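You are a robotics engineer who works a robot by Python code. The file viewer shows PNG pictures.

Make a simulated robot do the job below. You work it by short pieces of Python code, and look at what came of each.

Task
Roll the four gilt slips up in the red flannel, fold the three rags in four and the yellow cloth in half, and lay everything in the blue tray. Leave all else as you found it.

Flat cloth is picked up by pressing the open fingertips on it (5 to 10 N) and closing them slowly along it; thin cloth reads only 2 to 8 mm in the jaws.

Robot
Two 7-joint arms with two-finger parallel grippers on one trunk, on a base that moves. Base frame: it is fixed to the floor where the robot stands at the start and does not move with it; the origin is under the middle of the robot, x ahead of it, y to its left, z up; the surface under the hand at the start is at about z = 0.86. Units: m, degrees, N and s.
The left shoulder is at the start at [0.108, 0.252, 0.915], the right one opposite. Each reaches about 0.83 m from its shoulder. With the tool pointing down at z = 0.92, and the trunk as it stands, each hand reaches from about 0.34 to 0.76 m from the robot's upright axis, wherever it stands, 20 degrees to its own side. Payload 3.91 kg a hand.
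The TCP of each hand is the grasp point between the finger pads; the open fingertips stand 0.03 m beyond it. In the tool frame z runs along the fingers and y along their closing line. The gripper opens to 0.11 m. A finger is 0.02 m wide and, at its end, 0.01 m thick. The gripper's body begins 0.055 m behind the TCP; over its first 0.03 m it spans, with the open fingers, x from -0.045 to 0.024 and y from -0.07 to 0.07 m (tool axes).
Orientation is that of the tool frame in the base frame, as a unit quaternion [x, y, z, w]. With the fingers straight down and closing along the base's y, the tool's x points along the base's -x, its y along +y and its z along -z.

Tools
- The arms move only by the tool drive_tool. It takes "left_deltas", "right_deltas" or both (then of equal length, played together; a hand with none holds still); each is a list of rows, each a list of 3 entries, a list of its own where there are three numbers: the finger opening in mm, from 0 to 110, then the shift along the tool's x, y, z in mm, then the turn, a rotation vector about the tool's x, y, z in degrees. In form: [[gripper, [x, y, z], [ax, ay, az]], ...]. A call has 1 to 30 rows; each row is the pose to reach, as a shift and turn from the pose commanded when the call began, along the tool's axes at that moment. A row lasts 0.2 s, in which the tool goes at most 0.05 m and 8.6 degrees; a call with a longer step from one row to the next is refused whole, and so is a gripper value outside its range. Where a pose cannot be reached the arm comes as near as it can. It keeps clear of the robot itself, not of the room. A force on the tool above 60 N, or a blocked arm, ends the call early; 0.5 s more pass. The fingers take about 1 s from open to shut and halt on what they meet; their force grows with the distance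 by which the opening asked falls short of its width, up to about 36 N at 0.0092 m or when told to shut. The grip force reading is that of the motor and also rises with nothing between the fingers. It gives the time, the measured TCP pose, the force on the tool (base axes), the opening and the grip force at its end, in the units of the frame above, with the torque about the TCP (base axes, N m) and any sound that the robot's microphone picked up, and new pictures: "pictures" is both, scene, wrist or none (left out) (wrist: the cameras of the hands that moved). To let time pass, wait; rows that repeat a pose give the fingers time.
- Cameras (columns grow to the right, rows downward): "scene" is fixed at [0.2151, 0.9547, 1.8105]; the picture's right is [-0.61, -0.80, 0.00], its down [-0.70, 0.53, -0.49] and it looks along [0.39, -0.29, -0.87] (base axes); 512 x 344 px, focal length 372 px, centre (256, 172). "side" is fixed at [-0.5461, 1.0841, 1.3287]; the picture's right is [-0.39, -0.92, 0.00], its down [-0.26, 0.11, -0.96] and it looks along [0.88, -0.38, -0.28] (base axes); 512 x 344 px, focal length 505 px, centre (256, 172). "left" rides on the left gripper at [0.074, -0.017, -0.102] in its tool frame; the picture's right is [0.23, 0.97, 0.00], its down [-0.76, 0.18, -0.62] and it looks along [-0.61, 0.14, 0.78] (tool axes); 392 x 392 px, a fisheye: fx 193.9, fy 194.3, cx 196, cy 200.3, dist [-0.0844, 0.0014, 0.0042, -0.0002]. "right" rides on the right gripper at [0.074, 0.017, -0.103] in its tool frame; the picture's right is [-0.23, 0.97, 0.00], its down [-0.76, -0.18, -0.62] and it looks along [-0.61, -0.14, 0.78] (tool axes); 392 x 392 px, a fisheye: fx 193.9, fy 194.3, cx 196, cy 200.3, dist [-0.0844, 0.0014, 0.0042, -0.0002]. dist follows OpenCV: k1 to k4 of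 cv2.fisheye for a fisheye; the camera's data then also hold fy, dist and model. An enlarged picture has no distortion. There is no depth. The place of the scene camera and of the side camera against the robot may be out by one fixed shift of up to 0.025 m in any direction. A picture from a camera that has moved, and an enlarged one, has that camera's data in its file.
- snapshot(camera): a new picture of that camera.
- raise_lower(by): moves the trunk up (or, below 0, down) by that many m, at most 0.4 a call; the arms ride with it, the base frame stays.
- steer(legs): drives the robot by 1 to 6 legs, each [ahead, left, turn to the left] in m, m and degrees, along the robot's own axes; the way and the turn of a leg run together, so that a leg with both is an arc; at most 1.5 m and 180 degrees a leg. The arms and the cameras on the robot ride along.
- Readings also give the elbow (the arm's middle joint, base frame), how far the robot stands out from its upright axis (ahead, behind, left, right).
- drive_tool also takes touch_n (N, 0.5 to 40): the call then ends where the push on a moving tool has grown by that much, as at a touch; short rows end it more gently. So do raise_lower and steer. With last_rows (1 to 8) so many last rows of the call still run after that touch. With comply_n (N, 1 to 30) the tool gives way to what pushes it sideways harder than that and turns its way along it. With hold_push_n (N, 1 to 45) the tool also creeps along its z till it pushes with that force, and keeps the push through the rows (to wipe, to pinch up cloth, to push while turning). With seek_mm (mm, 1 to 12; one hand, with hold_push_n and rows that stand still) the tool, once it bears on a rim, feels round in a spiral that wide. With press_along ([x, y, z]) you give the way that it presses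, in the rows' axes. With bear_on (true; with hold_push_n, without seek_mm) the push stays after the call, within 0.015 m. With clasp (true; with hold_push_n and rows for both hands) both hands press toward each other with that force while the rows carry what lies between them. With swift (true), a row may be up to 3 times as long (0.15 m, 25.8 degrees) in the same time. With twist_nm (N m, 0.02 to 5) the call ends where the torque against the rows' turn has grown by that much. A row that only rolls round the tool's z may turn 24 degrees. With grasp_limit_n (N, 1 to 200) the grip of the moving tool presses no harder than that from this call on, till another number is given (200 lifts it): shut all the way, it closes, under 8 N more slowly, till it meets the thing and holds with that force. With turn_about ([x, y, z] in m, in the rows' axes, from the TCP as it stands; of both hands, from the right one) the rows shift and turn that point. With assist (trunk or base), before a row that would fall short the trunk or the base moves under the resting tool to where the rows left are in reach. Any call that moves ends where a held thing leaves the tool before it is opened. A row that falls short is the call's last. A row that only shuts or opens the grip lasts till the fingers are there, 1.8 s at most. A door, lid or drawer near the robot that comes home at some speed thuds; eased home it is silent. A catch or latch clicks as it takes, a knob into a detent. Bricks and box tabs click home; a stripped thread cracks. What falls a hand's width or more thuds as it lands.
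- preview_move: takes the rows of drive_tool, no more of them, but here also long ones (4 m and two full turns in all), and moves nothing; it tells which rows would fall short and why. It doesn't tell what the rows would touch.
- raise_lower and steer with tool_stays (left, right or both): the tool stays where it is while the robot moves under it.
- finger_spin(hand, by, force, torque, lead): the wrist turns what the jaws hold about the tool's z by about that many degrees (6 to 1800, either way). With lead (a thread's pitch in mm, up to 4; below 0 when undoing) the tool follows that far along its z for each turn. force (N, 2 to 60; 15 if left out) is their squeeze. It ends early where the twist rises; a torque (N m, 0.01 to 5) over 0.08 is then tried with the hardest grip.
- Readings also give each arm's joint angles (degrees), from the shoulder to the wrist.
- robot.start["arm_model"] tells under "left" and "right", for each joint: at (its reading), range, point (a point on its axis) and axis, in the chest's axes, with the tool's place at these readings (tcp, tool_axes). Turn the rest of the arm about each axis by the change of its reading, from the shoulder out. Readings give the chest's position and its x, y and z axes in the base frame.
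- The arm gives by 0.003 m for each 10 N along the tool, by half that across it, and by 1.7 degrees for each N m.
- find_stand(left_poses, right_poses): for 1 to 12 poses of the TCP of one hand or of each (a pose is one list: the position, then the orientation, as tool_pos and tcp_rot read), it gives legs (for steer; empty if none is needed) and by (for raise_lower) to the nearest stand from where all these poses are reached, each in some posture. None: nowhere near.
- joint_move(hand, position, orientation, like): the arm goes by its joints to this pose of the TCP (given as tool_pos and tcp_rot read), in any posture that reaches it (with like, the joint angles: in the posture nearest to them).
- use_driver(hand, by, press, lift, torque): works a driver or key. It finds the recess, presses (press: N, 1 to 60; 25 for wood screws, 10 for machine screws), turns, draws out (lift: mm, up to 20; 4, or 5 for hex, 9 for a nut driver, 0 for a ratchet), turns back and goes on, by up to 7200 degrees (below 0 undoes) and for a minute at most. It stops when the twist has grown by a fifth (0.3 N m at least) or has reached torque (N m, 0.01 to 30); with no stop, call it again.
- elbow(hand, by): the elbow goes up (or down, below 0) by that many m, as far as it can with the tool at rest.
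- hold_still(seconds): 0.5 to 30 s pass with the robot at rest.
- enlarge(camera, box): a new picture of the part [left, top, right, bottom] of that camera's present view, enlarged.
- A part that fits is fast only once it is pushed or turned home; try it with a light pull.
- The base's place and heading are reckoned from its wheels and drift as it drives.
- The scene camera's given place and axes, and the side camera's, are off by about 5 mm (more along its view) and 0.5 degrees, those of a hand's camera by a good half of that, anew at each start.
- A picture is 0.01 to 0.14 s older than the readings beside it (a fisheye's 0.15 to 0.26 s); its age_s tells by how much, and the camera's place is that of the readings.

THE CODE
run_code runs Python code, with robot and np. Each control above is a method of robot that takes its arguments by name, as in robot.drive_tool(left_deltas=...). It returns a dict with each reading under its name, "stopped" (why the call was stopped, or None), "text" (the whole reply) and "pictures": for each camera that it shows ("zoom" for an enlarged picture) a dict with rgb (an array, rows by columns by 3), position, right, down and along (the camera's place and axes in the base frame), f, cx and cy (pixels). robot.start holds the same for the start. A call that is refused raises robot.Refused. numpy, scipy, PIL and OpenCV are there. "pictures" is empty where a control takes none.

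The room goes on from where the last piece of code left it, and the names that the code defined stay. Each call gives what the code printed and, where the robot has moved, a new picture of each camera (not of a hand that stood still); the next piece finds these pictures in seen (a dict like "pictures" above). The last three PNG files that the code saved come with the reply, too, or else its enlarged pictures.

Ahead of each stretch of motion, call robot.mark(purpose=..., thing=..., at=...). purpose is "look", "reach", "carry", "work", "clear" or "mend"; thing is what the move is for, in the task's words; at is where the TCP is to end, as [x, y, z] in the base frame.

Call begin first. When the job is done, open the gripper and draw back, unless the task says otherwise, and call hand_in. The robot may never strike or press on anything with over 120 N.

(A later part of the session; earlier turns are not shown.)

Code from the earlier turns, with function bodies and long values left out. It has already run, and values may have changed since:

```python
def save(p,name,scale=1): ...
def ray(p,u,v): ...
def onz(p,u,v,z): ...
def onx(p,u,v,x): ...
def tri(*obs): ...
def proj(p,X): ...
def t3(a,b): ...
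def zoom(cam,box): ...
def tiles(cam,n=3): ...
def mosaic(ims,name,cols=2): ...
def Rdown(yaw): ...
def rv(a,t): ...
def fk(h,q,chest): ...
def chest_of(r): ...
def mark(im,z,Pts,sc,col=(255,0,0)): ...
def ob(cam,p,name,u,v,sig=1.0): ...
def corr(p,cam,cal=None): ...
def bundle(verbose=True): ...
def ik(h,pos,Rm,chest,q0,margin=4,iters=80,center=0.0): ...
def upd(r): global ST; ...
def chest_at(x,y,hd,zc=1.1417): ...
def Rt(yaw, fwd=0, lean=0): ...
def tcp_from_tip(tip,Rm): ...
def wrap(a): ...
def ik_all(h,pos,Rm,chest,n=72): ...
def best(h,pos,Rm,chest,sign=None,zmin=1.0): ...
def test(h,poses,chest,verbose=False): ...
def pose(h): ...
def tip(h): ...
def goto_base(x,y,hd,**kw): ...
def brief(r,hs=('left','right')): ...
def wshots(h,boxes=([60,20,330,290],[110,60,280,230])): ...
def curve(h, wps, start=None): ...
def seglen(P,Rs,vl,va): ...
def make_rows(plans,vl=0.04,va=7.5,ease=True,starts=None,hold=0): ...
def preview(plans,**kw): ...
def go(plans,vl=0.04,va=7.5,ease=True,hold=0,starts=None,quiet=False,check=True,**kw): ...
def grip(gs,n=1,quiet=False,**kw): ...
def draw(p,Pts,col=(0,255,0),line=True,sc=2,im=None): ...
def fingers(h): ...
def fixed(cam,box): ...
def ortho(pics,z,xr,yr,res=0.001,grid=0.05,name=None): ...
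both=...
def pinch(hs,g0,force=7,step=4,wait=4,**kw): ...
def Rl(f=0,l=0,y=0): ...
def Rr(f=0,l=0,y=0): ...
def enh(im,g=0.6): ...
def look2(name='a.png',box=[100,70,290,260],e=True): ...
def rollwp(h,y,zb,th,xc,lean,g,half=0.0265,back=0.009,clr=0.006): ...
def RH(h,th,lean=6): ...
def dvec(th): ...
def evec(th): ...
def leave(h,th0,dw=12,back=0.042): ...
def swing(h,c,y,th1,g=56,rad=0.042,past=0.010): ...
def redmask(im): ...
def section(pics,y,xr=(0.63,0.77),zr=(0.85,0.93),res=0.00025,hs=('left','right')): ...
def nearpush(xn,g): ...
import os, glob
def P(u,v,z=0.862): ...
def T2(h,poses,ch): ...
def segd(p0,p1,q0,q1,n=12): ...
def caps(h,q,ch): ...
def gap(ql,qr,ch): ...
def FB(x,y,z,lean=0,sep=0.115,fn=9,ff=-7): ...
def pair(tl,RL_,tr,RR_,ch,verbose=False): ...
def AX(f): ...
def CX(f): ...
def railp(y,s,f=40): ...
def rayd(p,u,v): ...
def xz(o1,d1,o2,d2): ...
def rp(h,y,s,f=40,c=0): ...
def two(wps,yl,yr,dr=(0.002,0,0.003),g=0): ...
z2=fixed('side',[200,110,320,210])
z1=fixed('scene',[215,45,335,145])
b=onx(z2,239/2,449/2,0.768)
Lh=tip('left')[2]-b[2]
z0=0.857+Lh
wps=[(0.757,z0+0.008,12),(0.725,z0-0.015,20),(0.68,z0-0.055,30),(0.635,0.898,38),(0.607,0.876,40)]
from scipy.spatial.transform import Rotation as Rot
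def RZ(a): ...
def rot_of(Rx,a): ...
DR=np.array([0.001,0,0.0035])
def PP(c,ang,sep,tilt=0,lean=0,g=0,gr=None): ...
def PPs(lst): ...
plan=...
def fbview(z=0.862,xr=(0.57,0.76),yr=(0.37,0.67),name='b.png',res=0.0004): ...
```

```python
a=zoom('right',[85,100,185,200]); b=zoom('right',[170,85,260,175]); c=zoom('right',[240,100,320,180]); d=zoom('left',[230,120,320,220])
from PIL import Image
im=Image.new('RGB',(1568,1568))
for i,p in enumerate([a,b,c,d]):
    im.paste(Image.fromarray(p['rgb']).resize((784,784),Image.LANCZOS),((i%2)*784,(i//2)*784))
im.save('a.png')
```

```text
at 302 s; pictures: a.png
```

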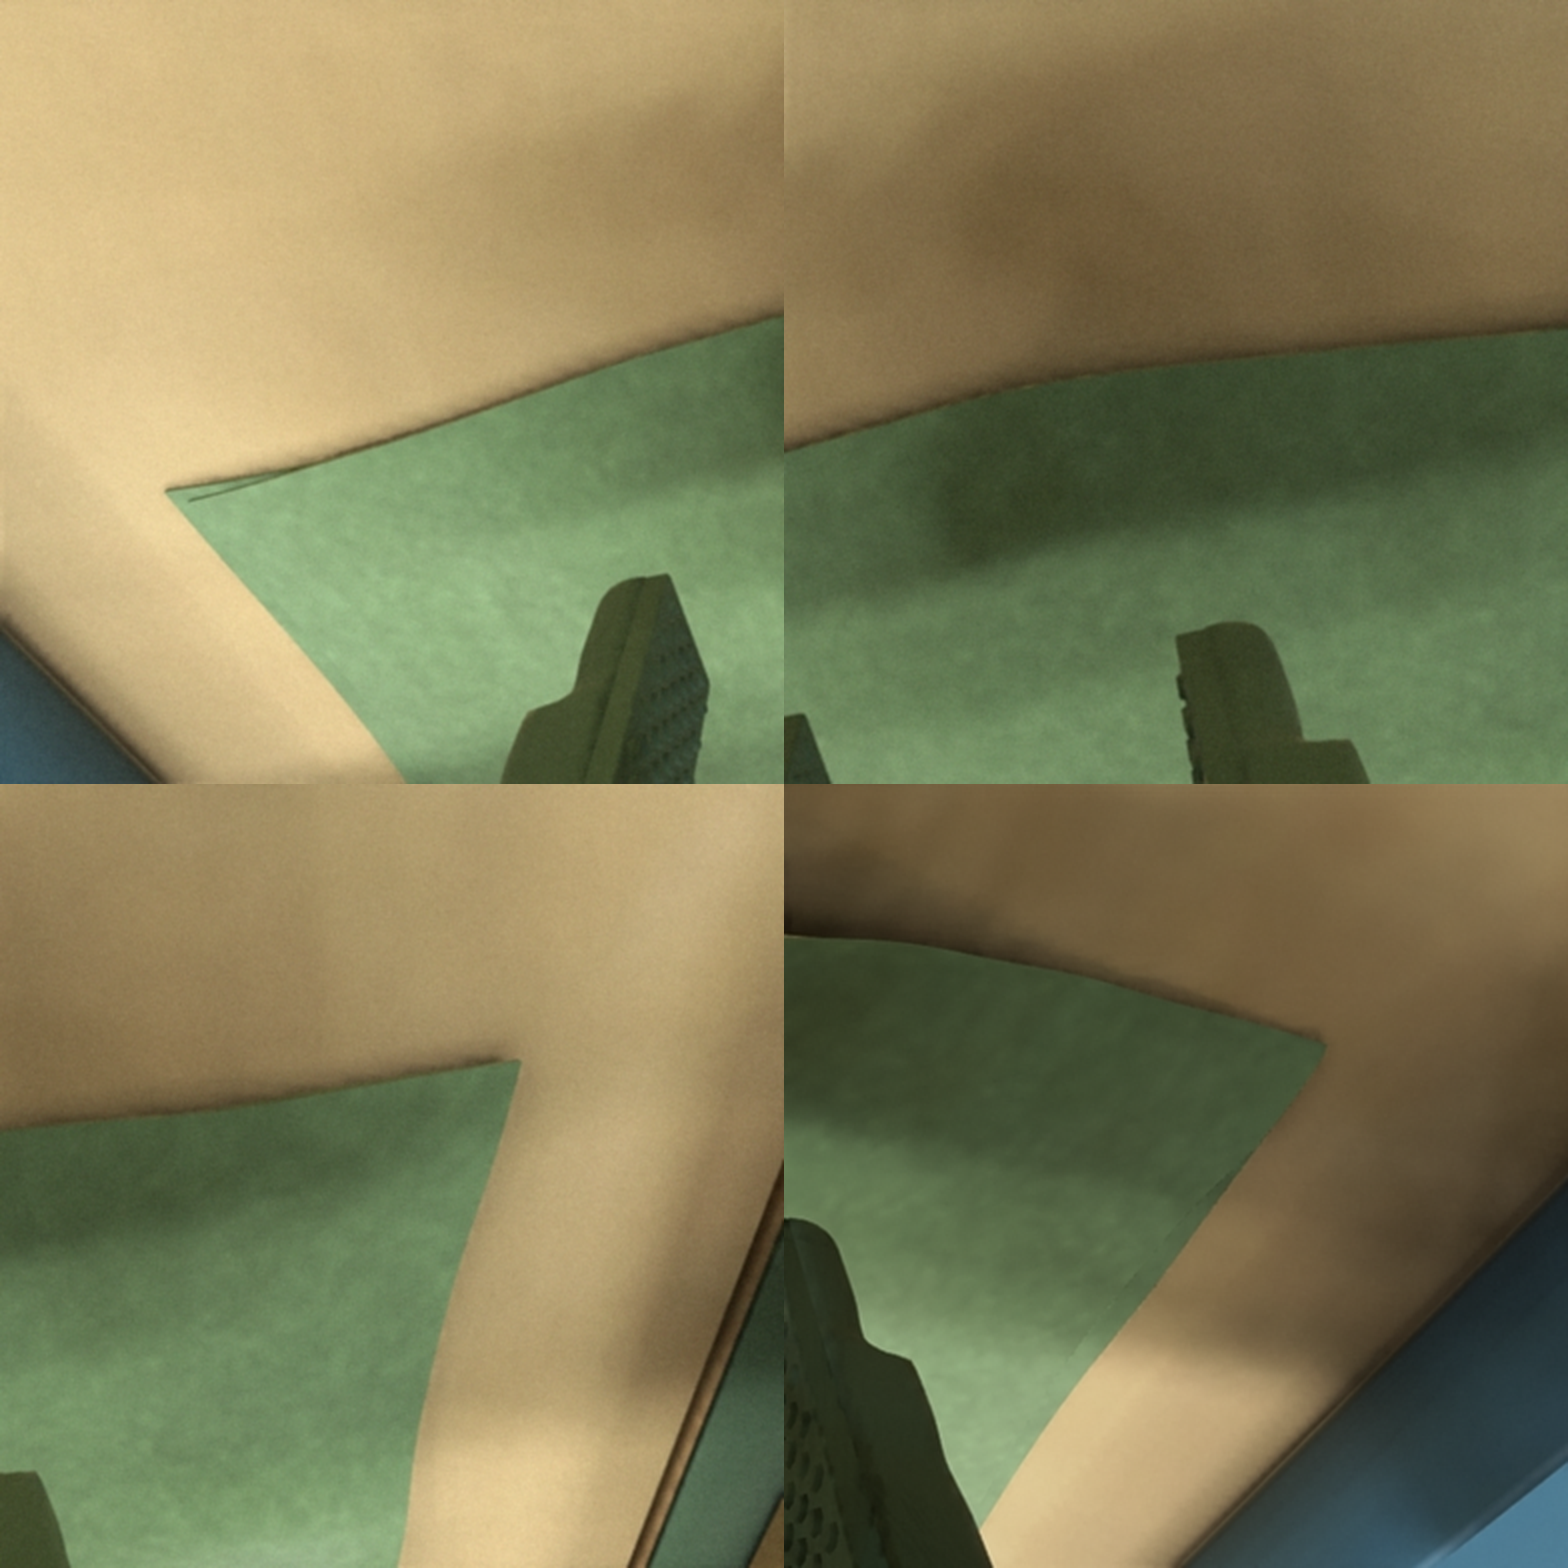

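```python
RLn=rot_of(Rl(0,6),90); RRf=rot_of(Rr(0,-6),90)
r=go({'left':[(np.array([0.605,0.5165,0.865]),RLn,44)],'right':[(np.array([0.709,0.5195,0.869]),RRf,44)]},vl=0.012,pictures='none')
r=pinch(['left','right'],44,force=7,step=4,wait=3)
look2('a.png',[100,80,290,270],False)
```

```text
left tip [0.6044 0.5157 0.8641] w 44.0 gf 0.1 F [0.7, 0.1, 0.7] q [ 90  16 -89 115  64 -94  97] elb [0.59 0.82 1.07]
right tip [0.7085 0.5193 0.8694] w 42.5 gf 0.0 F [-0.3, 0.2, -0.1] q [ 105    9  -99   81   92  -81 -107] elb [0.62 0.24 1.15]
  | left joints allow a turn about the tool's z of: [280.0, -90.0]
  | right joints allow a turn about the tool's z of: [280.0, -60.0]
left tip [0.6051 0.5161 0.8593] w 2.2 gf 35.7 F [0.9, 1.2, 8.7] q [ 90  16 -89 114  63 -94  97] elb [0.59 0.83 1.07]
right tip [0.7082 0.5203 0.8633] w 2.2 gf 36.4 F [0.3, 0.5, 5.6] q [ 104    8  -99   81   90  -80 -107] elb [0.62 0.24 1.14]
  | left joints allow a turn about the tool's z of: [280.0, -90.0]
  | right joints allow a turn about the tool's z of: [280.0, -60.0]
at 310 s; pictures: scene, right, left, side, a.png
```

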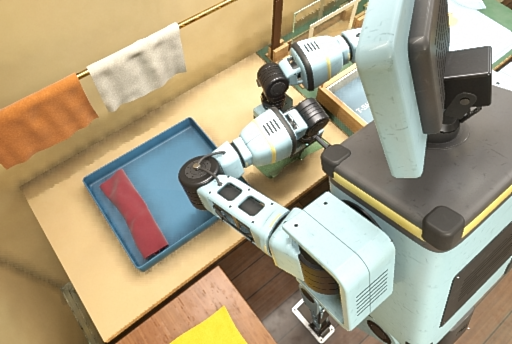

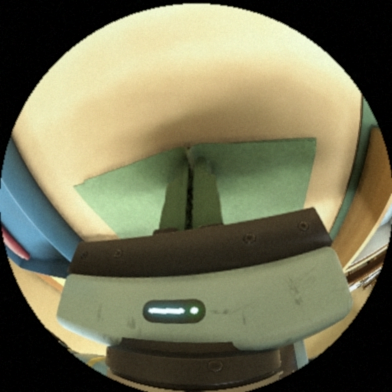

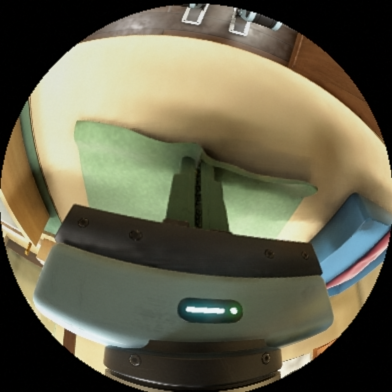

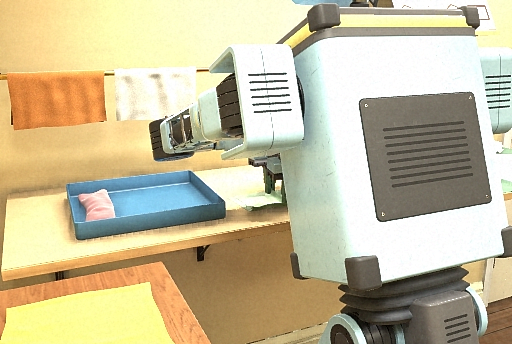

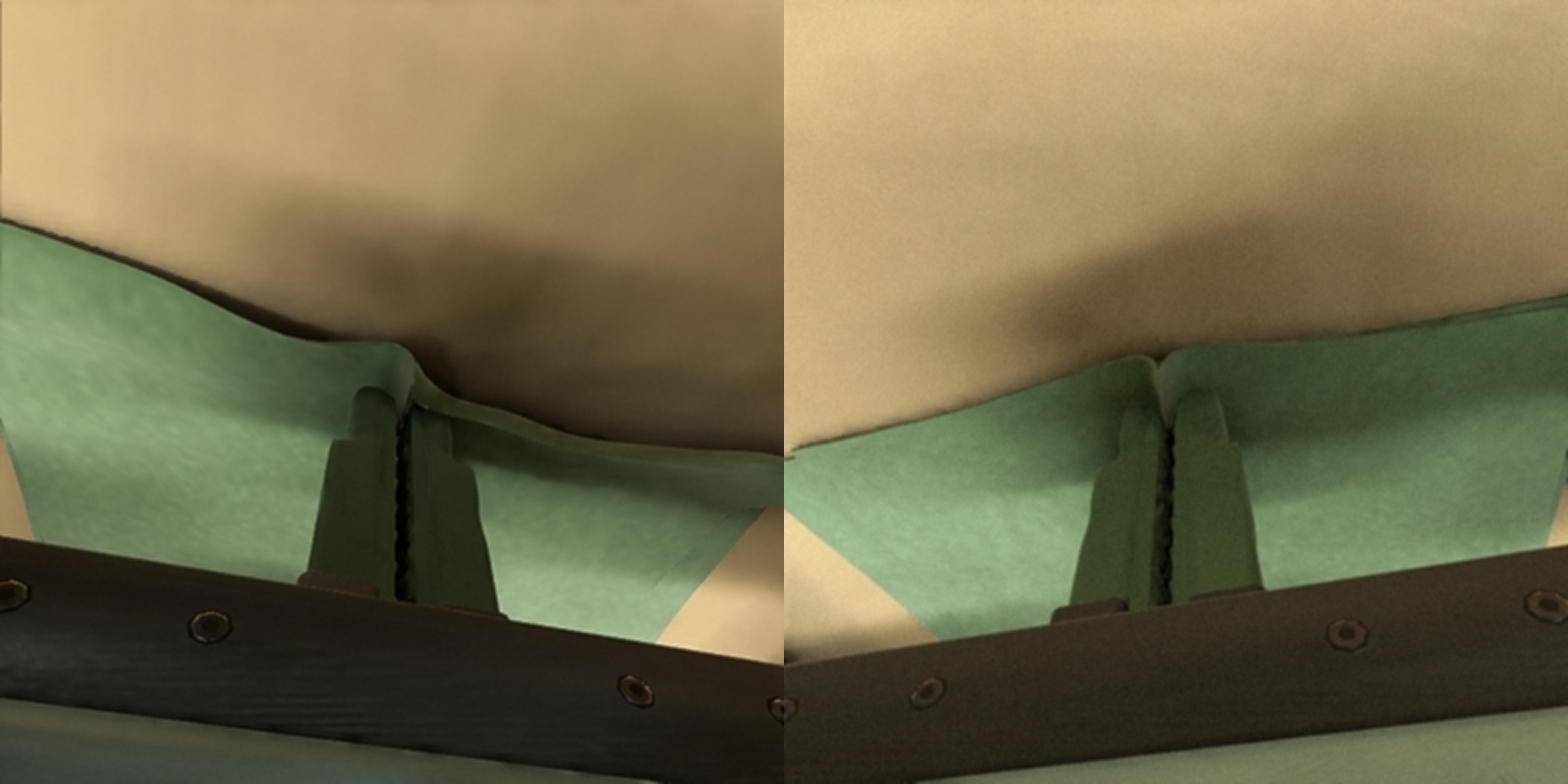

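```python
robot.mark(purpose='work',thing='green rag',at=[0.605,0.516,1.05])
tl,tr=tip('left'),tip('right')
r=go({'left':[(tl+np.array([0,0,0.05]),RLn,0)],'right':[(tr+np.array([0,0,0.05]),RRf,0)]},vl=0.012,pictures='none')
look2('a.png',[80,50,310,280],False)
z2=fixed('side',[220,160,310,225]); save(z2,'z2.png',2)
```

```text
left tip [0.6055 0.5158 0.9066] w 2.2 gf 36.2 F [1.4, 0.4, 0.4] q [ 93  15 -85 116  69 -99  98] elb [0.6  0.82 1.09]
right tip [0.7081 0.5194 0.91  ] w 2.2 gf 36.0 F [-1.3, 0.1, -0.4] q [ 108    9  -96   83   94  -85 -106] elb [0.62 0.23 1.17]
  | left joints allow a turn about the tool's z of: [270.0, -80.0]
  | right joints allow a turn about the tool's z of: [280.0, -60.0]
at 312 s; pictures: scene, right, left, side, a.png, z2.png
```

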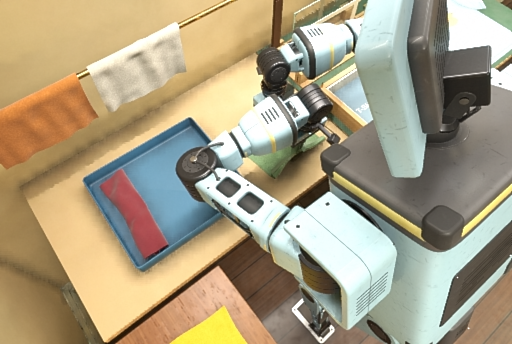

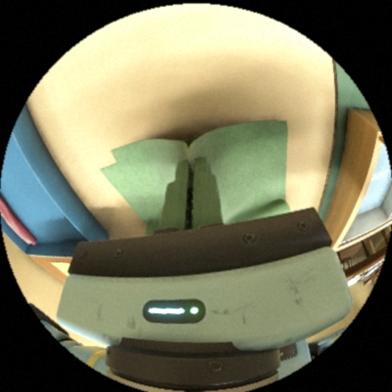

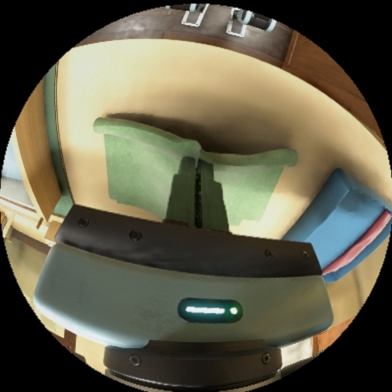

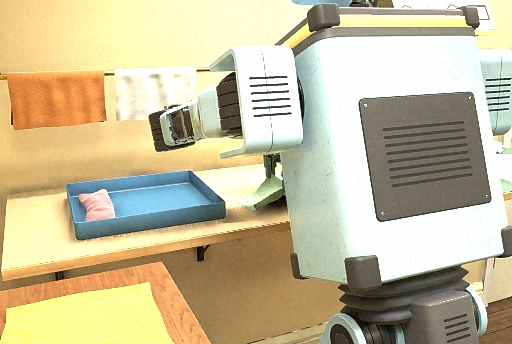

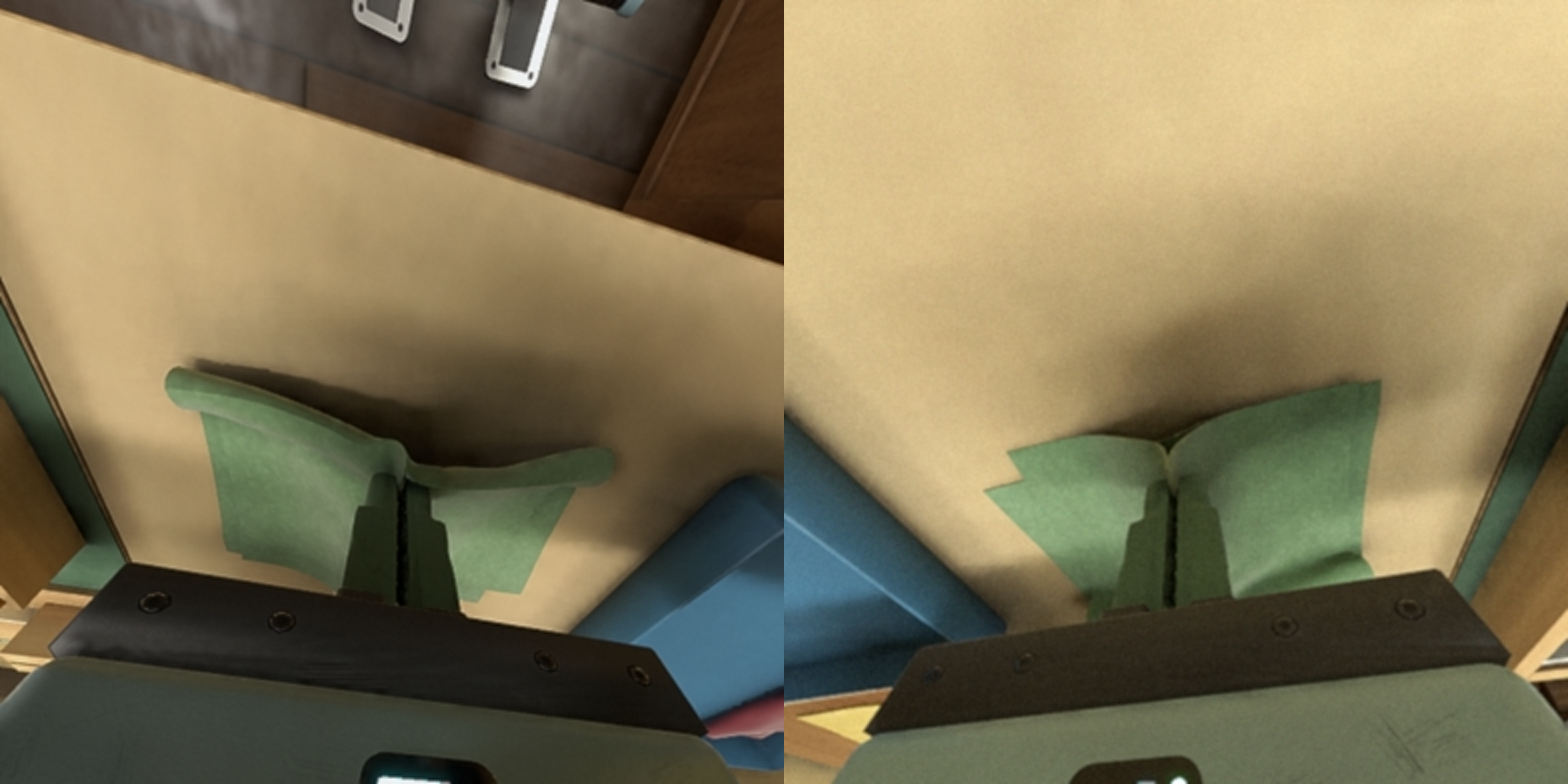

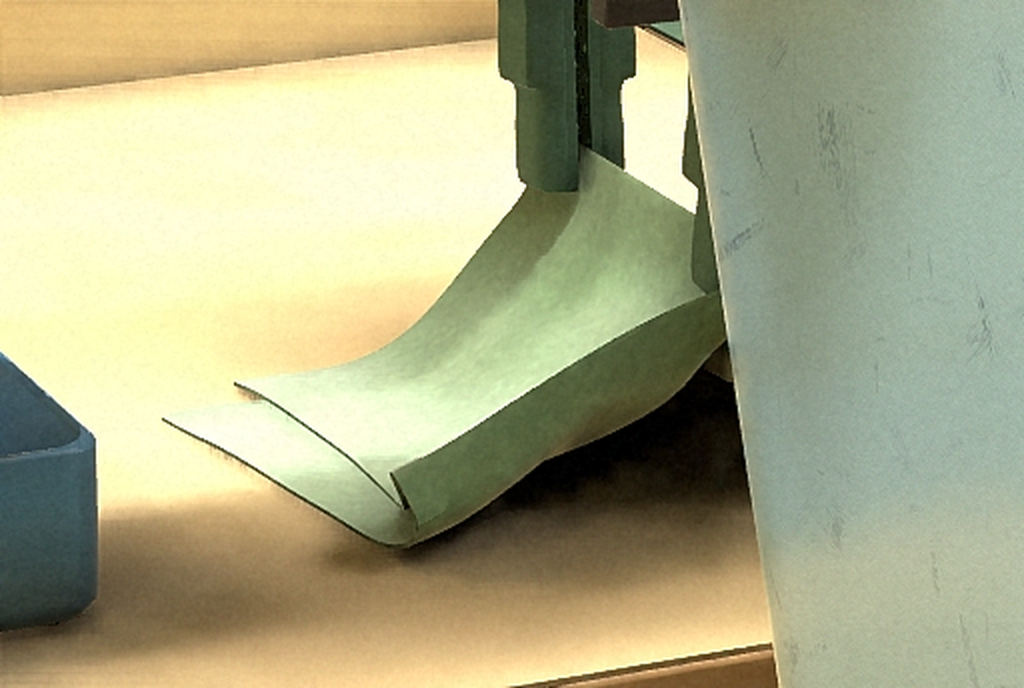

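```python
a=zoom('right',[150,105,230,185]); b=zoom('left',[160,115,240,195]); c=zoom('right',[90,100,300,240]); d=fixed('scene',[240,125,330,190])
im=Image.new('RGB',(1568,1568))
for i,p in enumerate([a,b,c,d]):
    x=p['rgb'].astype(float); x=(255*(x/255)**0.6).astype(np.uint8)
    im.paste(Image.fromarray(x).resize((784,int(784*x.shape[0]/x.shape[1])),Image.LANCZOS),((i%2)*784,(i//2)*784))
im.save('a.png')
```

```text
at 312 s; pictures: a.png
```

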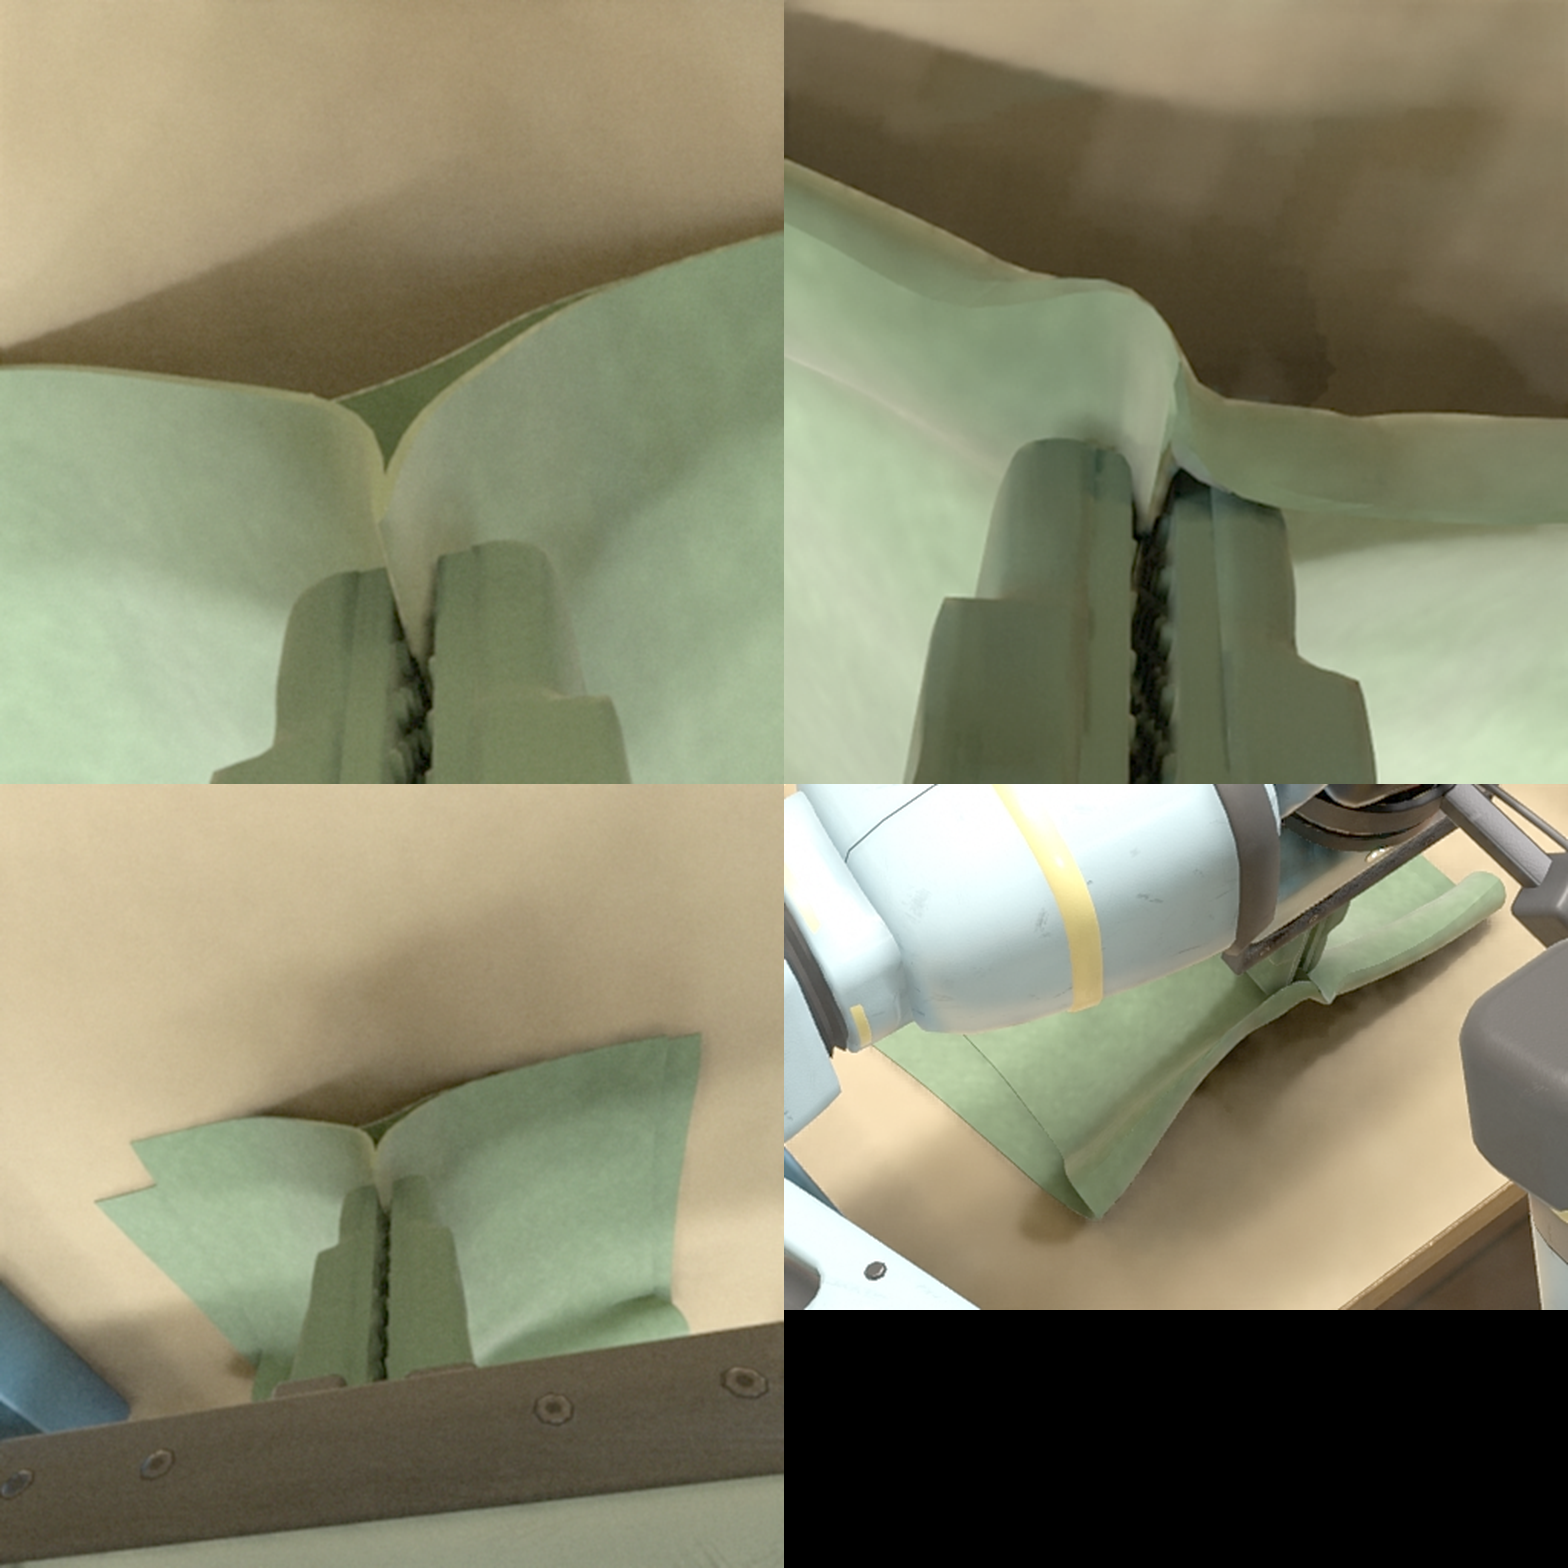

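```python
for nm,uv in [('lowL',(95,416)),('topL',(131,357)),('lowR',(701,250)),('topR',(668,252))]:
    print(nm,onz(c,uv[0]/2,uv[1]/2,0.862).round(4),onz(c,uv[0]/2,uv[1]/2,0.87).round(4))
for uv in [(330,400),(450,350),(590,295)]:
    print([onz(a,uv[0]/2,uv[1]/2,z).round(4) for z in (0.862,0.875,0.885)])
print('side lowL',tri((c,95/2,416/2),(z2,162/2,419/2)),'topL',tri((c,131/2,357/2),(z2,234/2,384/2)))
k=512/784
print('fold corner',tri((d,(1098-784)*k,(1218-784)*k),(z2,403/2,547/2)),'curl top',tri((d,(1063-784)*k,(1160-784)*k),(z2,391/2,474/2)))
pl,pr=fbview(0.862,(0.55,0.76),(0.37,0.67))
```

```text
lowL [0.7088 0.6347 0.862 ] [0.7129 0.6285 0.87  ]
topL [0.727  0.6081 0.862 ] [0.7303 0.6032 0.87  ]
lowR [0.7169 0.4209 0.862 ] [0.7206 0.4247 0.87  ]
topR [0.7187 0.4308 0.862 ] [0.7224 0.4341 0.87  ]
[array([0.7128, 0.5317, 0.862 ]), array([0.7192, 0.5294, 0.875 ]), array([0.7241, 0.5277, 0.885 ])]
[array([0.7153, 0.5171, 0.862 ]), array([0.7215, 0.5159, 0.875 ]), array([0.7263, 0.5151, 0.885 ])]
[array([0.7177, 0.5009, 0.862 ]), array([0.7237, 0.501 , 0.875 ]), array([0.7283, 0.501 , 0.885 ])]
side lowL (array([0.7061, 0.6393, 0.8566]), [0.0004, 0.0004]) topL (array([0.7249, 0.6117, 0.8566]), [0.0003, 0.0003])
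fold corner (array([0.5824, 0.6206, 0.8623]), [0.0028, 0.0028]) curl top (array([0.6037, 0.6174, 0.8729]), [0.0004, 0.0004])
at 312 s; pictures: b.png
```

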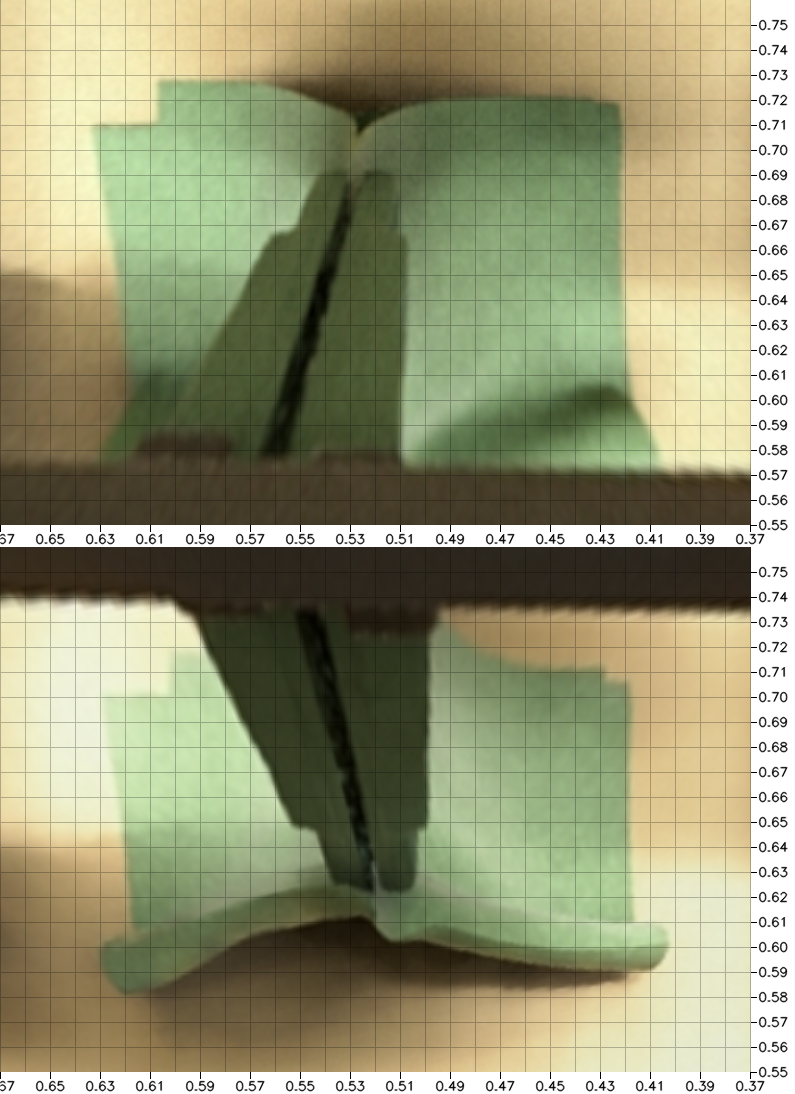

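```python
robot.mark(purpose='mend',thing='green rag',at=[0.587,0.516,0.892])
tl,tr=tip('left'),tip('right')
r=go({'left':[(np.array([0.603,0.516,0.882]),RLn,0),(np.array([0.598,0.516,0.868]),RLn,0),(np.array([0.583,0.516,0.865]),RLn,0)],'right':[(np.array([0.7055,0.5194,0.886]),RRf,0),(np.array([0.7005,0.5194,0.872]),RRf,0),(np.array([0.6855,0.5194,0.869]),RRf,0)]},vl=0.008,pictures='none')
pl,pr=fbview(0.861,(0.54,0.76),(0.37,0.67))
z2=fixed('side',[220,160,310,225]); save(z2,'z2.png',2)
```

```text
left tip [0.5831 0.516  0.8652] w 2.2 gf 36.0 F [1.7, 0.1, 0.7] q [ 89  16 -89 118  63 -96 101] elb [0.59 0.82 1.07]
right tip [0.6861 0.5187 0.8692] w 2.2 gf 36.0 F [-1.3, -0.1, 0.1] q [ 104   10  -99   87   90  -80 -103] elb [0.62 0.23 1.15]
  | left joints allow a turn about the tool's z of: [280.0, -80.0]
  | right joints allow a turn about the tool's z of: [270.0, -60.0]
at 314 s; pictures: scene, right, left, side, b.png, z2.png
```

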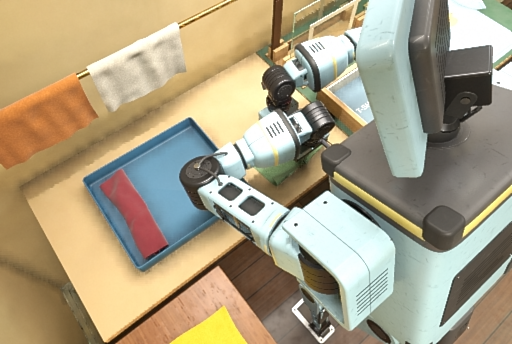

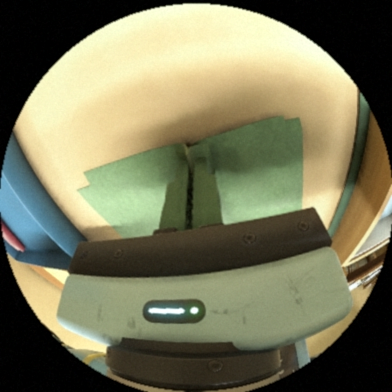

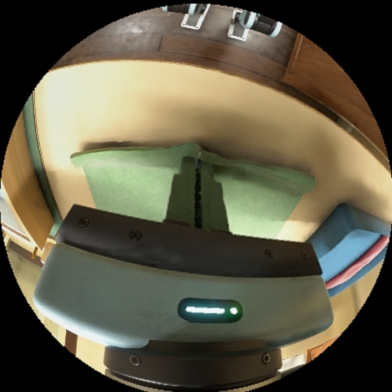

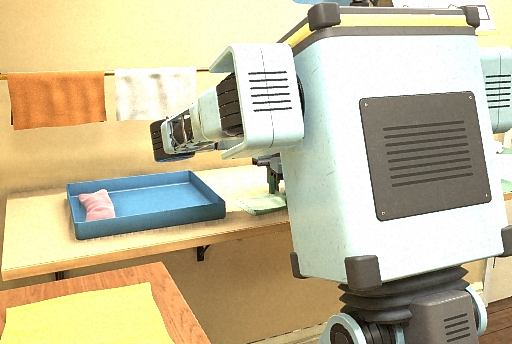

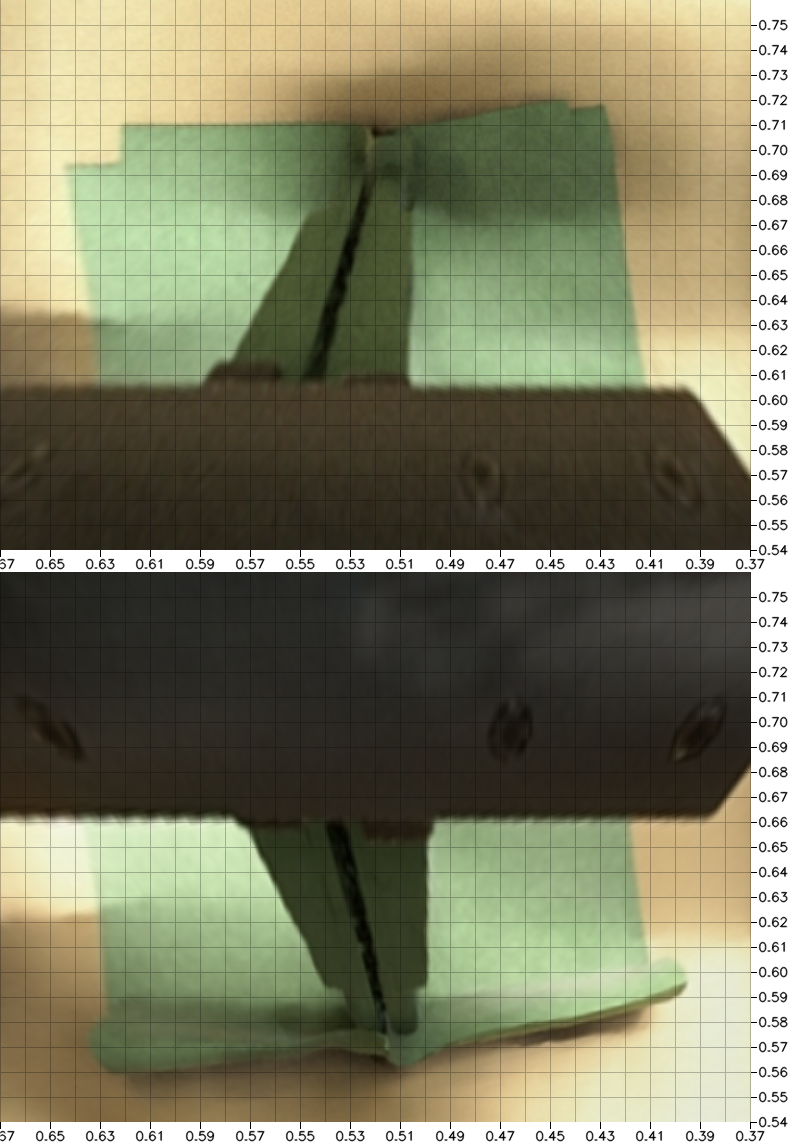

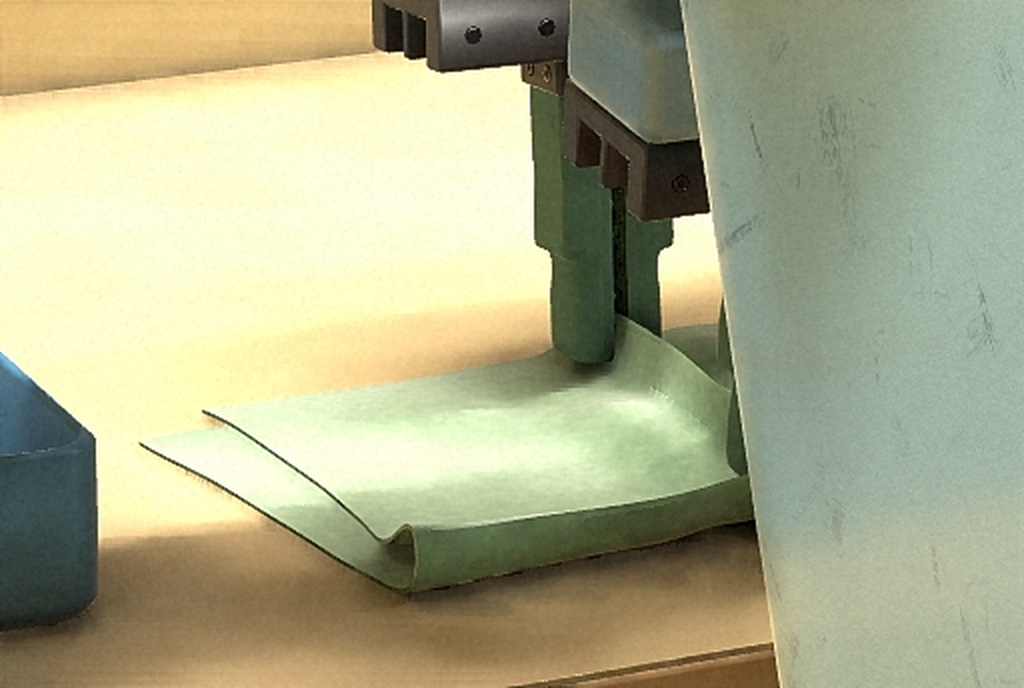

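```python
p0=dict(pr); p0['position']=np.array(pr['position'])+np.array([0.0221,0.0016,-0.0059])
for uv in [(75,186),(316,138)]: print(onz(p0,*uv,0.863).round(4))
for uv in [(84,171),(78,189),(283,118),(299,118)]: print(onz(pr,*uv,0.863).round(4))
a=zoom('right',[150,105,230,185]); b=zoom('left',[160,115,240,195]); c=zoom('right',[60,90,320,250]); d=zoom('left',[60,100,330,260])
im=Image.new('RGB',(1568,1568))
for i,p in enumerate([a,b,c,d]):
    x=p['rgb'].astype(float); x=(255*(x/255)**0.7).astype(np.uint8)
    im.paste(Image.fromarray(x).resize((784,int(784*x.shape[0]/x.shape[1])),Image.LANCZOS),((i%2)*784,(i//2)*784))
im.save('a.png')
```

```text
[0.7243 0.6387 0.863 ]
[0.7227 0.4146 0.863 ]
[0.7113 0.6204 0.863 ]
[0.6942 0.6422 0.863 ]
[0.7179 0.4435 0.863 ]
[0.7172 0.4284 0.863 ]
at 314 s; pictures: a.png
```

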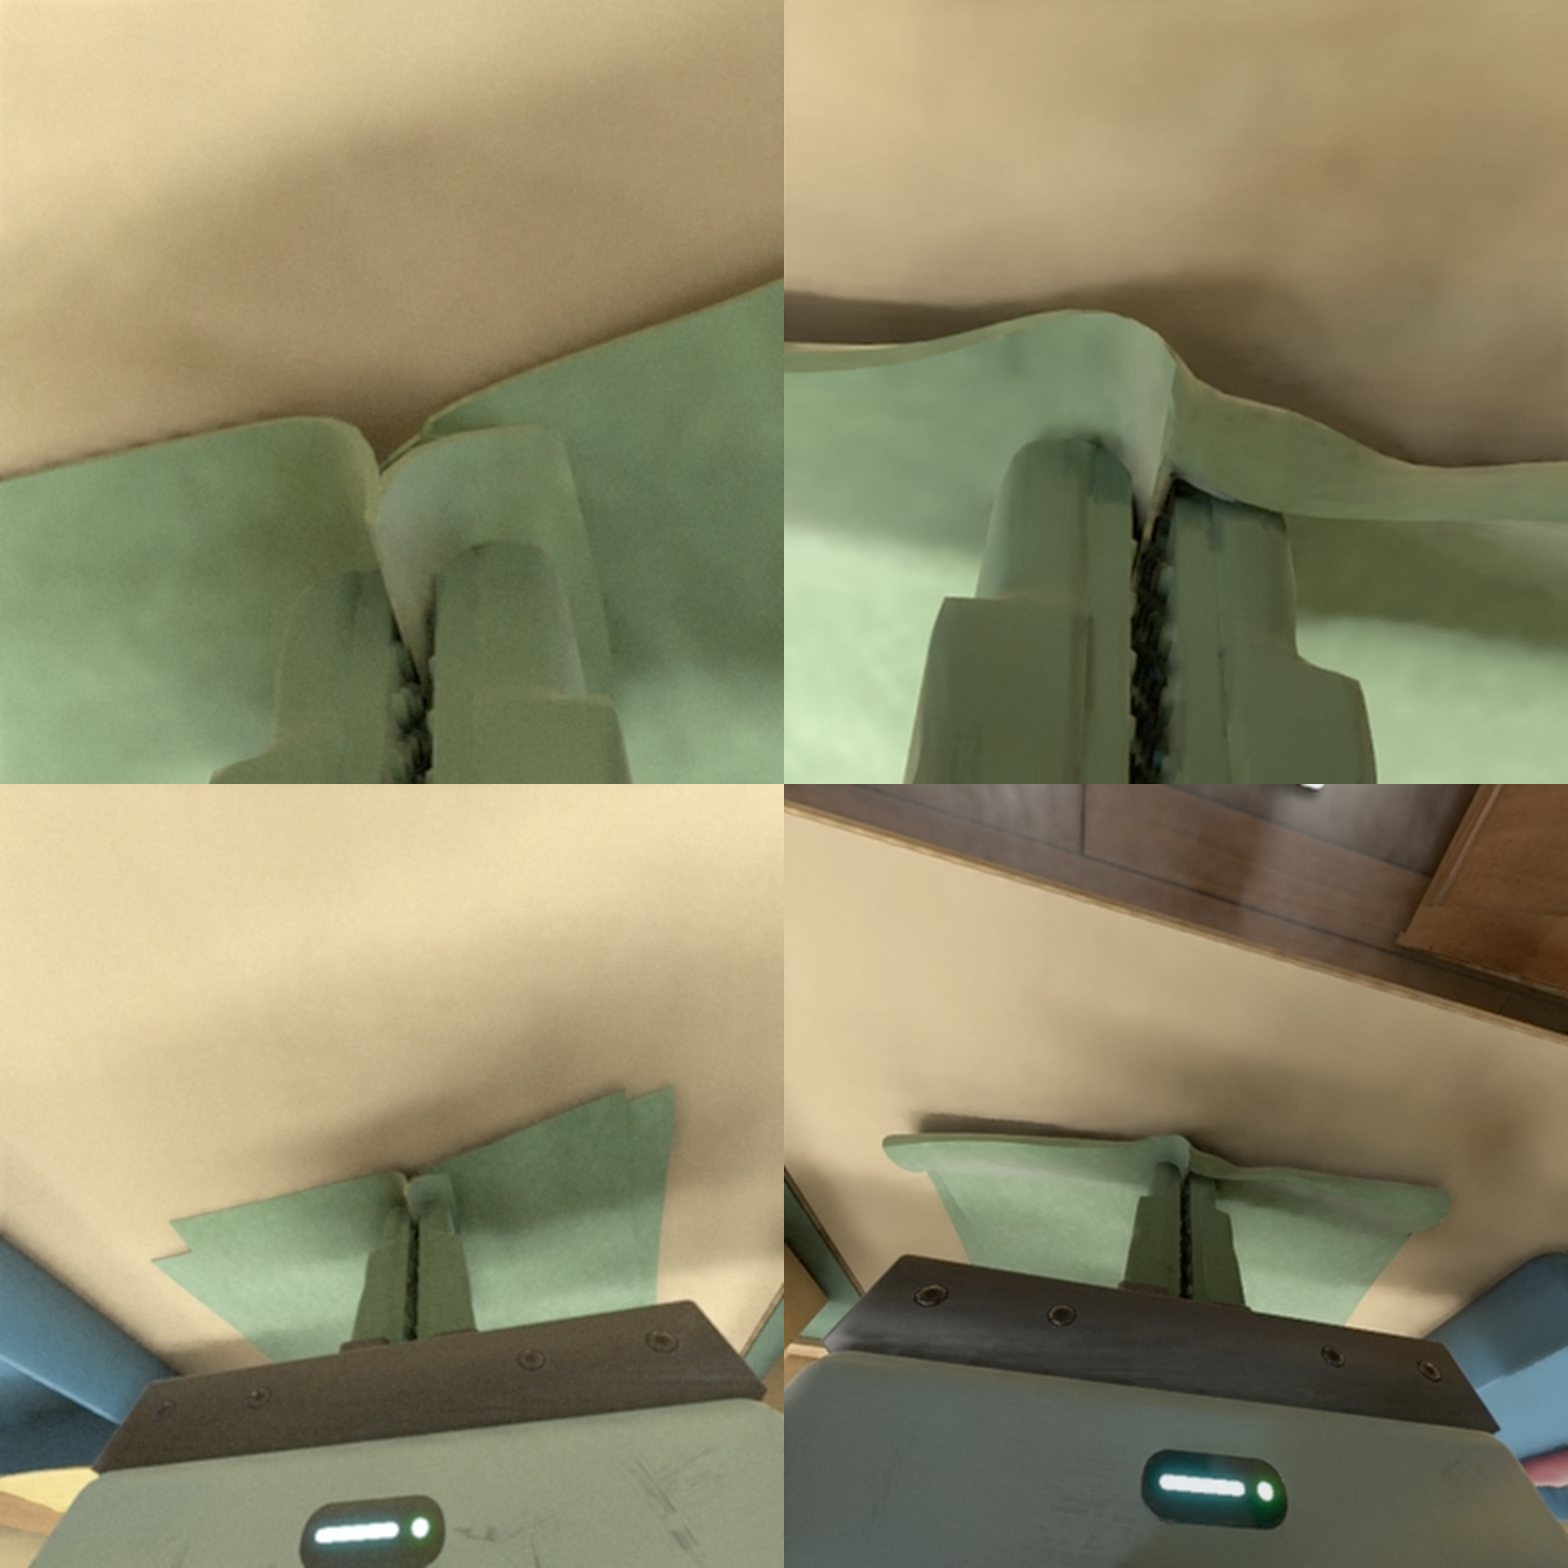

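```python
for zc in (1.195,1.14,1.08): print(zc, chest_at(0,0,0,zc))
def PQ(c,ang,sep,tilt=0,ll=0,lr=0,g=0):
    u=np.array([np.cos(np.radians(ang)),np.sin(np.radians(ang)),0]); c=np.array(c,float)
    return (c+u*sep/2,rot_of(Rl(tilt,ll),ang-90),g),(c-u*sep/2+DR,rot_of(Rr(tilt,lr),ang-90),g)
def pq(ch,*a,verbose=False):
    l,r_=PQ(*a); return pair(l[0],l[1],r_[0],r_[1],ch,verbose)
print(PQ((0.5,0.6,0.858),90,0.105,85,6,-6)[0][1].round(2))
for b in [(0.12,0.45,0),(0.08,0.45,0),(0.10,0.40,15),(0.10,0.35,25),(0.06,0.42,15),(0.12,0.38,25),(0.08,0.45,20)]:
    ch=chest_at(*b,1.195)
    print(b,'hang',pq(ch,(0.594,0.67,1.0),180,0.198,10),'|end',pq(ch,(0.594,0.52,0.876),180,0.198,35),'|grip85',pq(ch,(0.497,0.585,0.858),90,0.105,85,6,-6),'|grip70',pq(ch,(0.497,0.585,0.858),90,0.105,70,6,-6))
```

```text
1.195 (array([0.037, 0.   , 1.195]), array([[ 0.9142,  0.    ,  0.4053],
       [ 0.    ,  1.    ,  0.    ],
       [-0.4053,  0.    ,  0.9142]]))
1.14 (array([0.0488, 0.    , 1.14  ]), array([[ 0.8886,  0.    ,  0.4587],
       [ 0.    ,  1.    ,  0.    ],
       [-0.4587,  0.    ,  0.8886]]))
1.08 (array([0.0616, 0.    , 1.08  ]), array([[ 0.8571,  0.    ,  0.5152],
       [ 0.    ,  1.    ,  0.    ],
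       [-0.5152,  0.    ,  0.8571]]))
[[ 0.1   0.09  0.99]
 [ 0.99  0.   -0.1 ]
 [-0.01  1.   -0.09]]
(0.12, 0.45, 0) hang L14 R-- |end L20 R34 g45 |grip85 L14 R-4 g39 |grip70 L5 R2 g39
(0.08, 0.45, 0) hang L22 R-- |end L20 R27 g20 |grip85 L17 R2 g39 |grip70 L8 R8 g39
(0.1, 0.4, 15) hang L30 R-- |end L13 R49 g63 |grip85 L22 R-5 g39 |grip70 L13 R3 g39
(0.1, 0.35, 25) hang L32 R-- |end L12 R58 g75 |grip85 L28 R-4 g39 |grip70 L21 R3 g39
(0.06, 0.42, 15) hang L31 R-- |end L10 R40 g39 |grip85 L27 R-1 g39 |grip70 L19 R7 g39
(0.12, 0.38, 25) hang L32 R20 g68 |end L9 R52 g72 |grip85 L25 R-6 g39 |grip70 L17 R1 g39
(0.08, 0.45, 20) hang L33 R22 g53 |end L2 R47 g54 |grip85 L27 R-6 g39 |grip70 L20 R2 g39
at 314 s; pictures: none, as the robot has not moved
```

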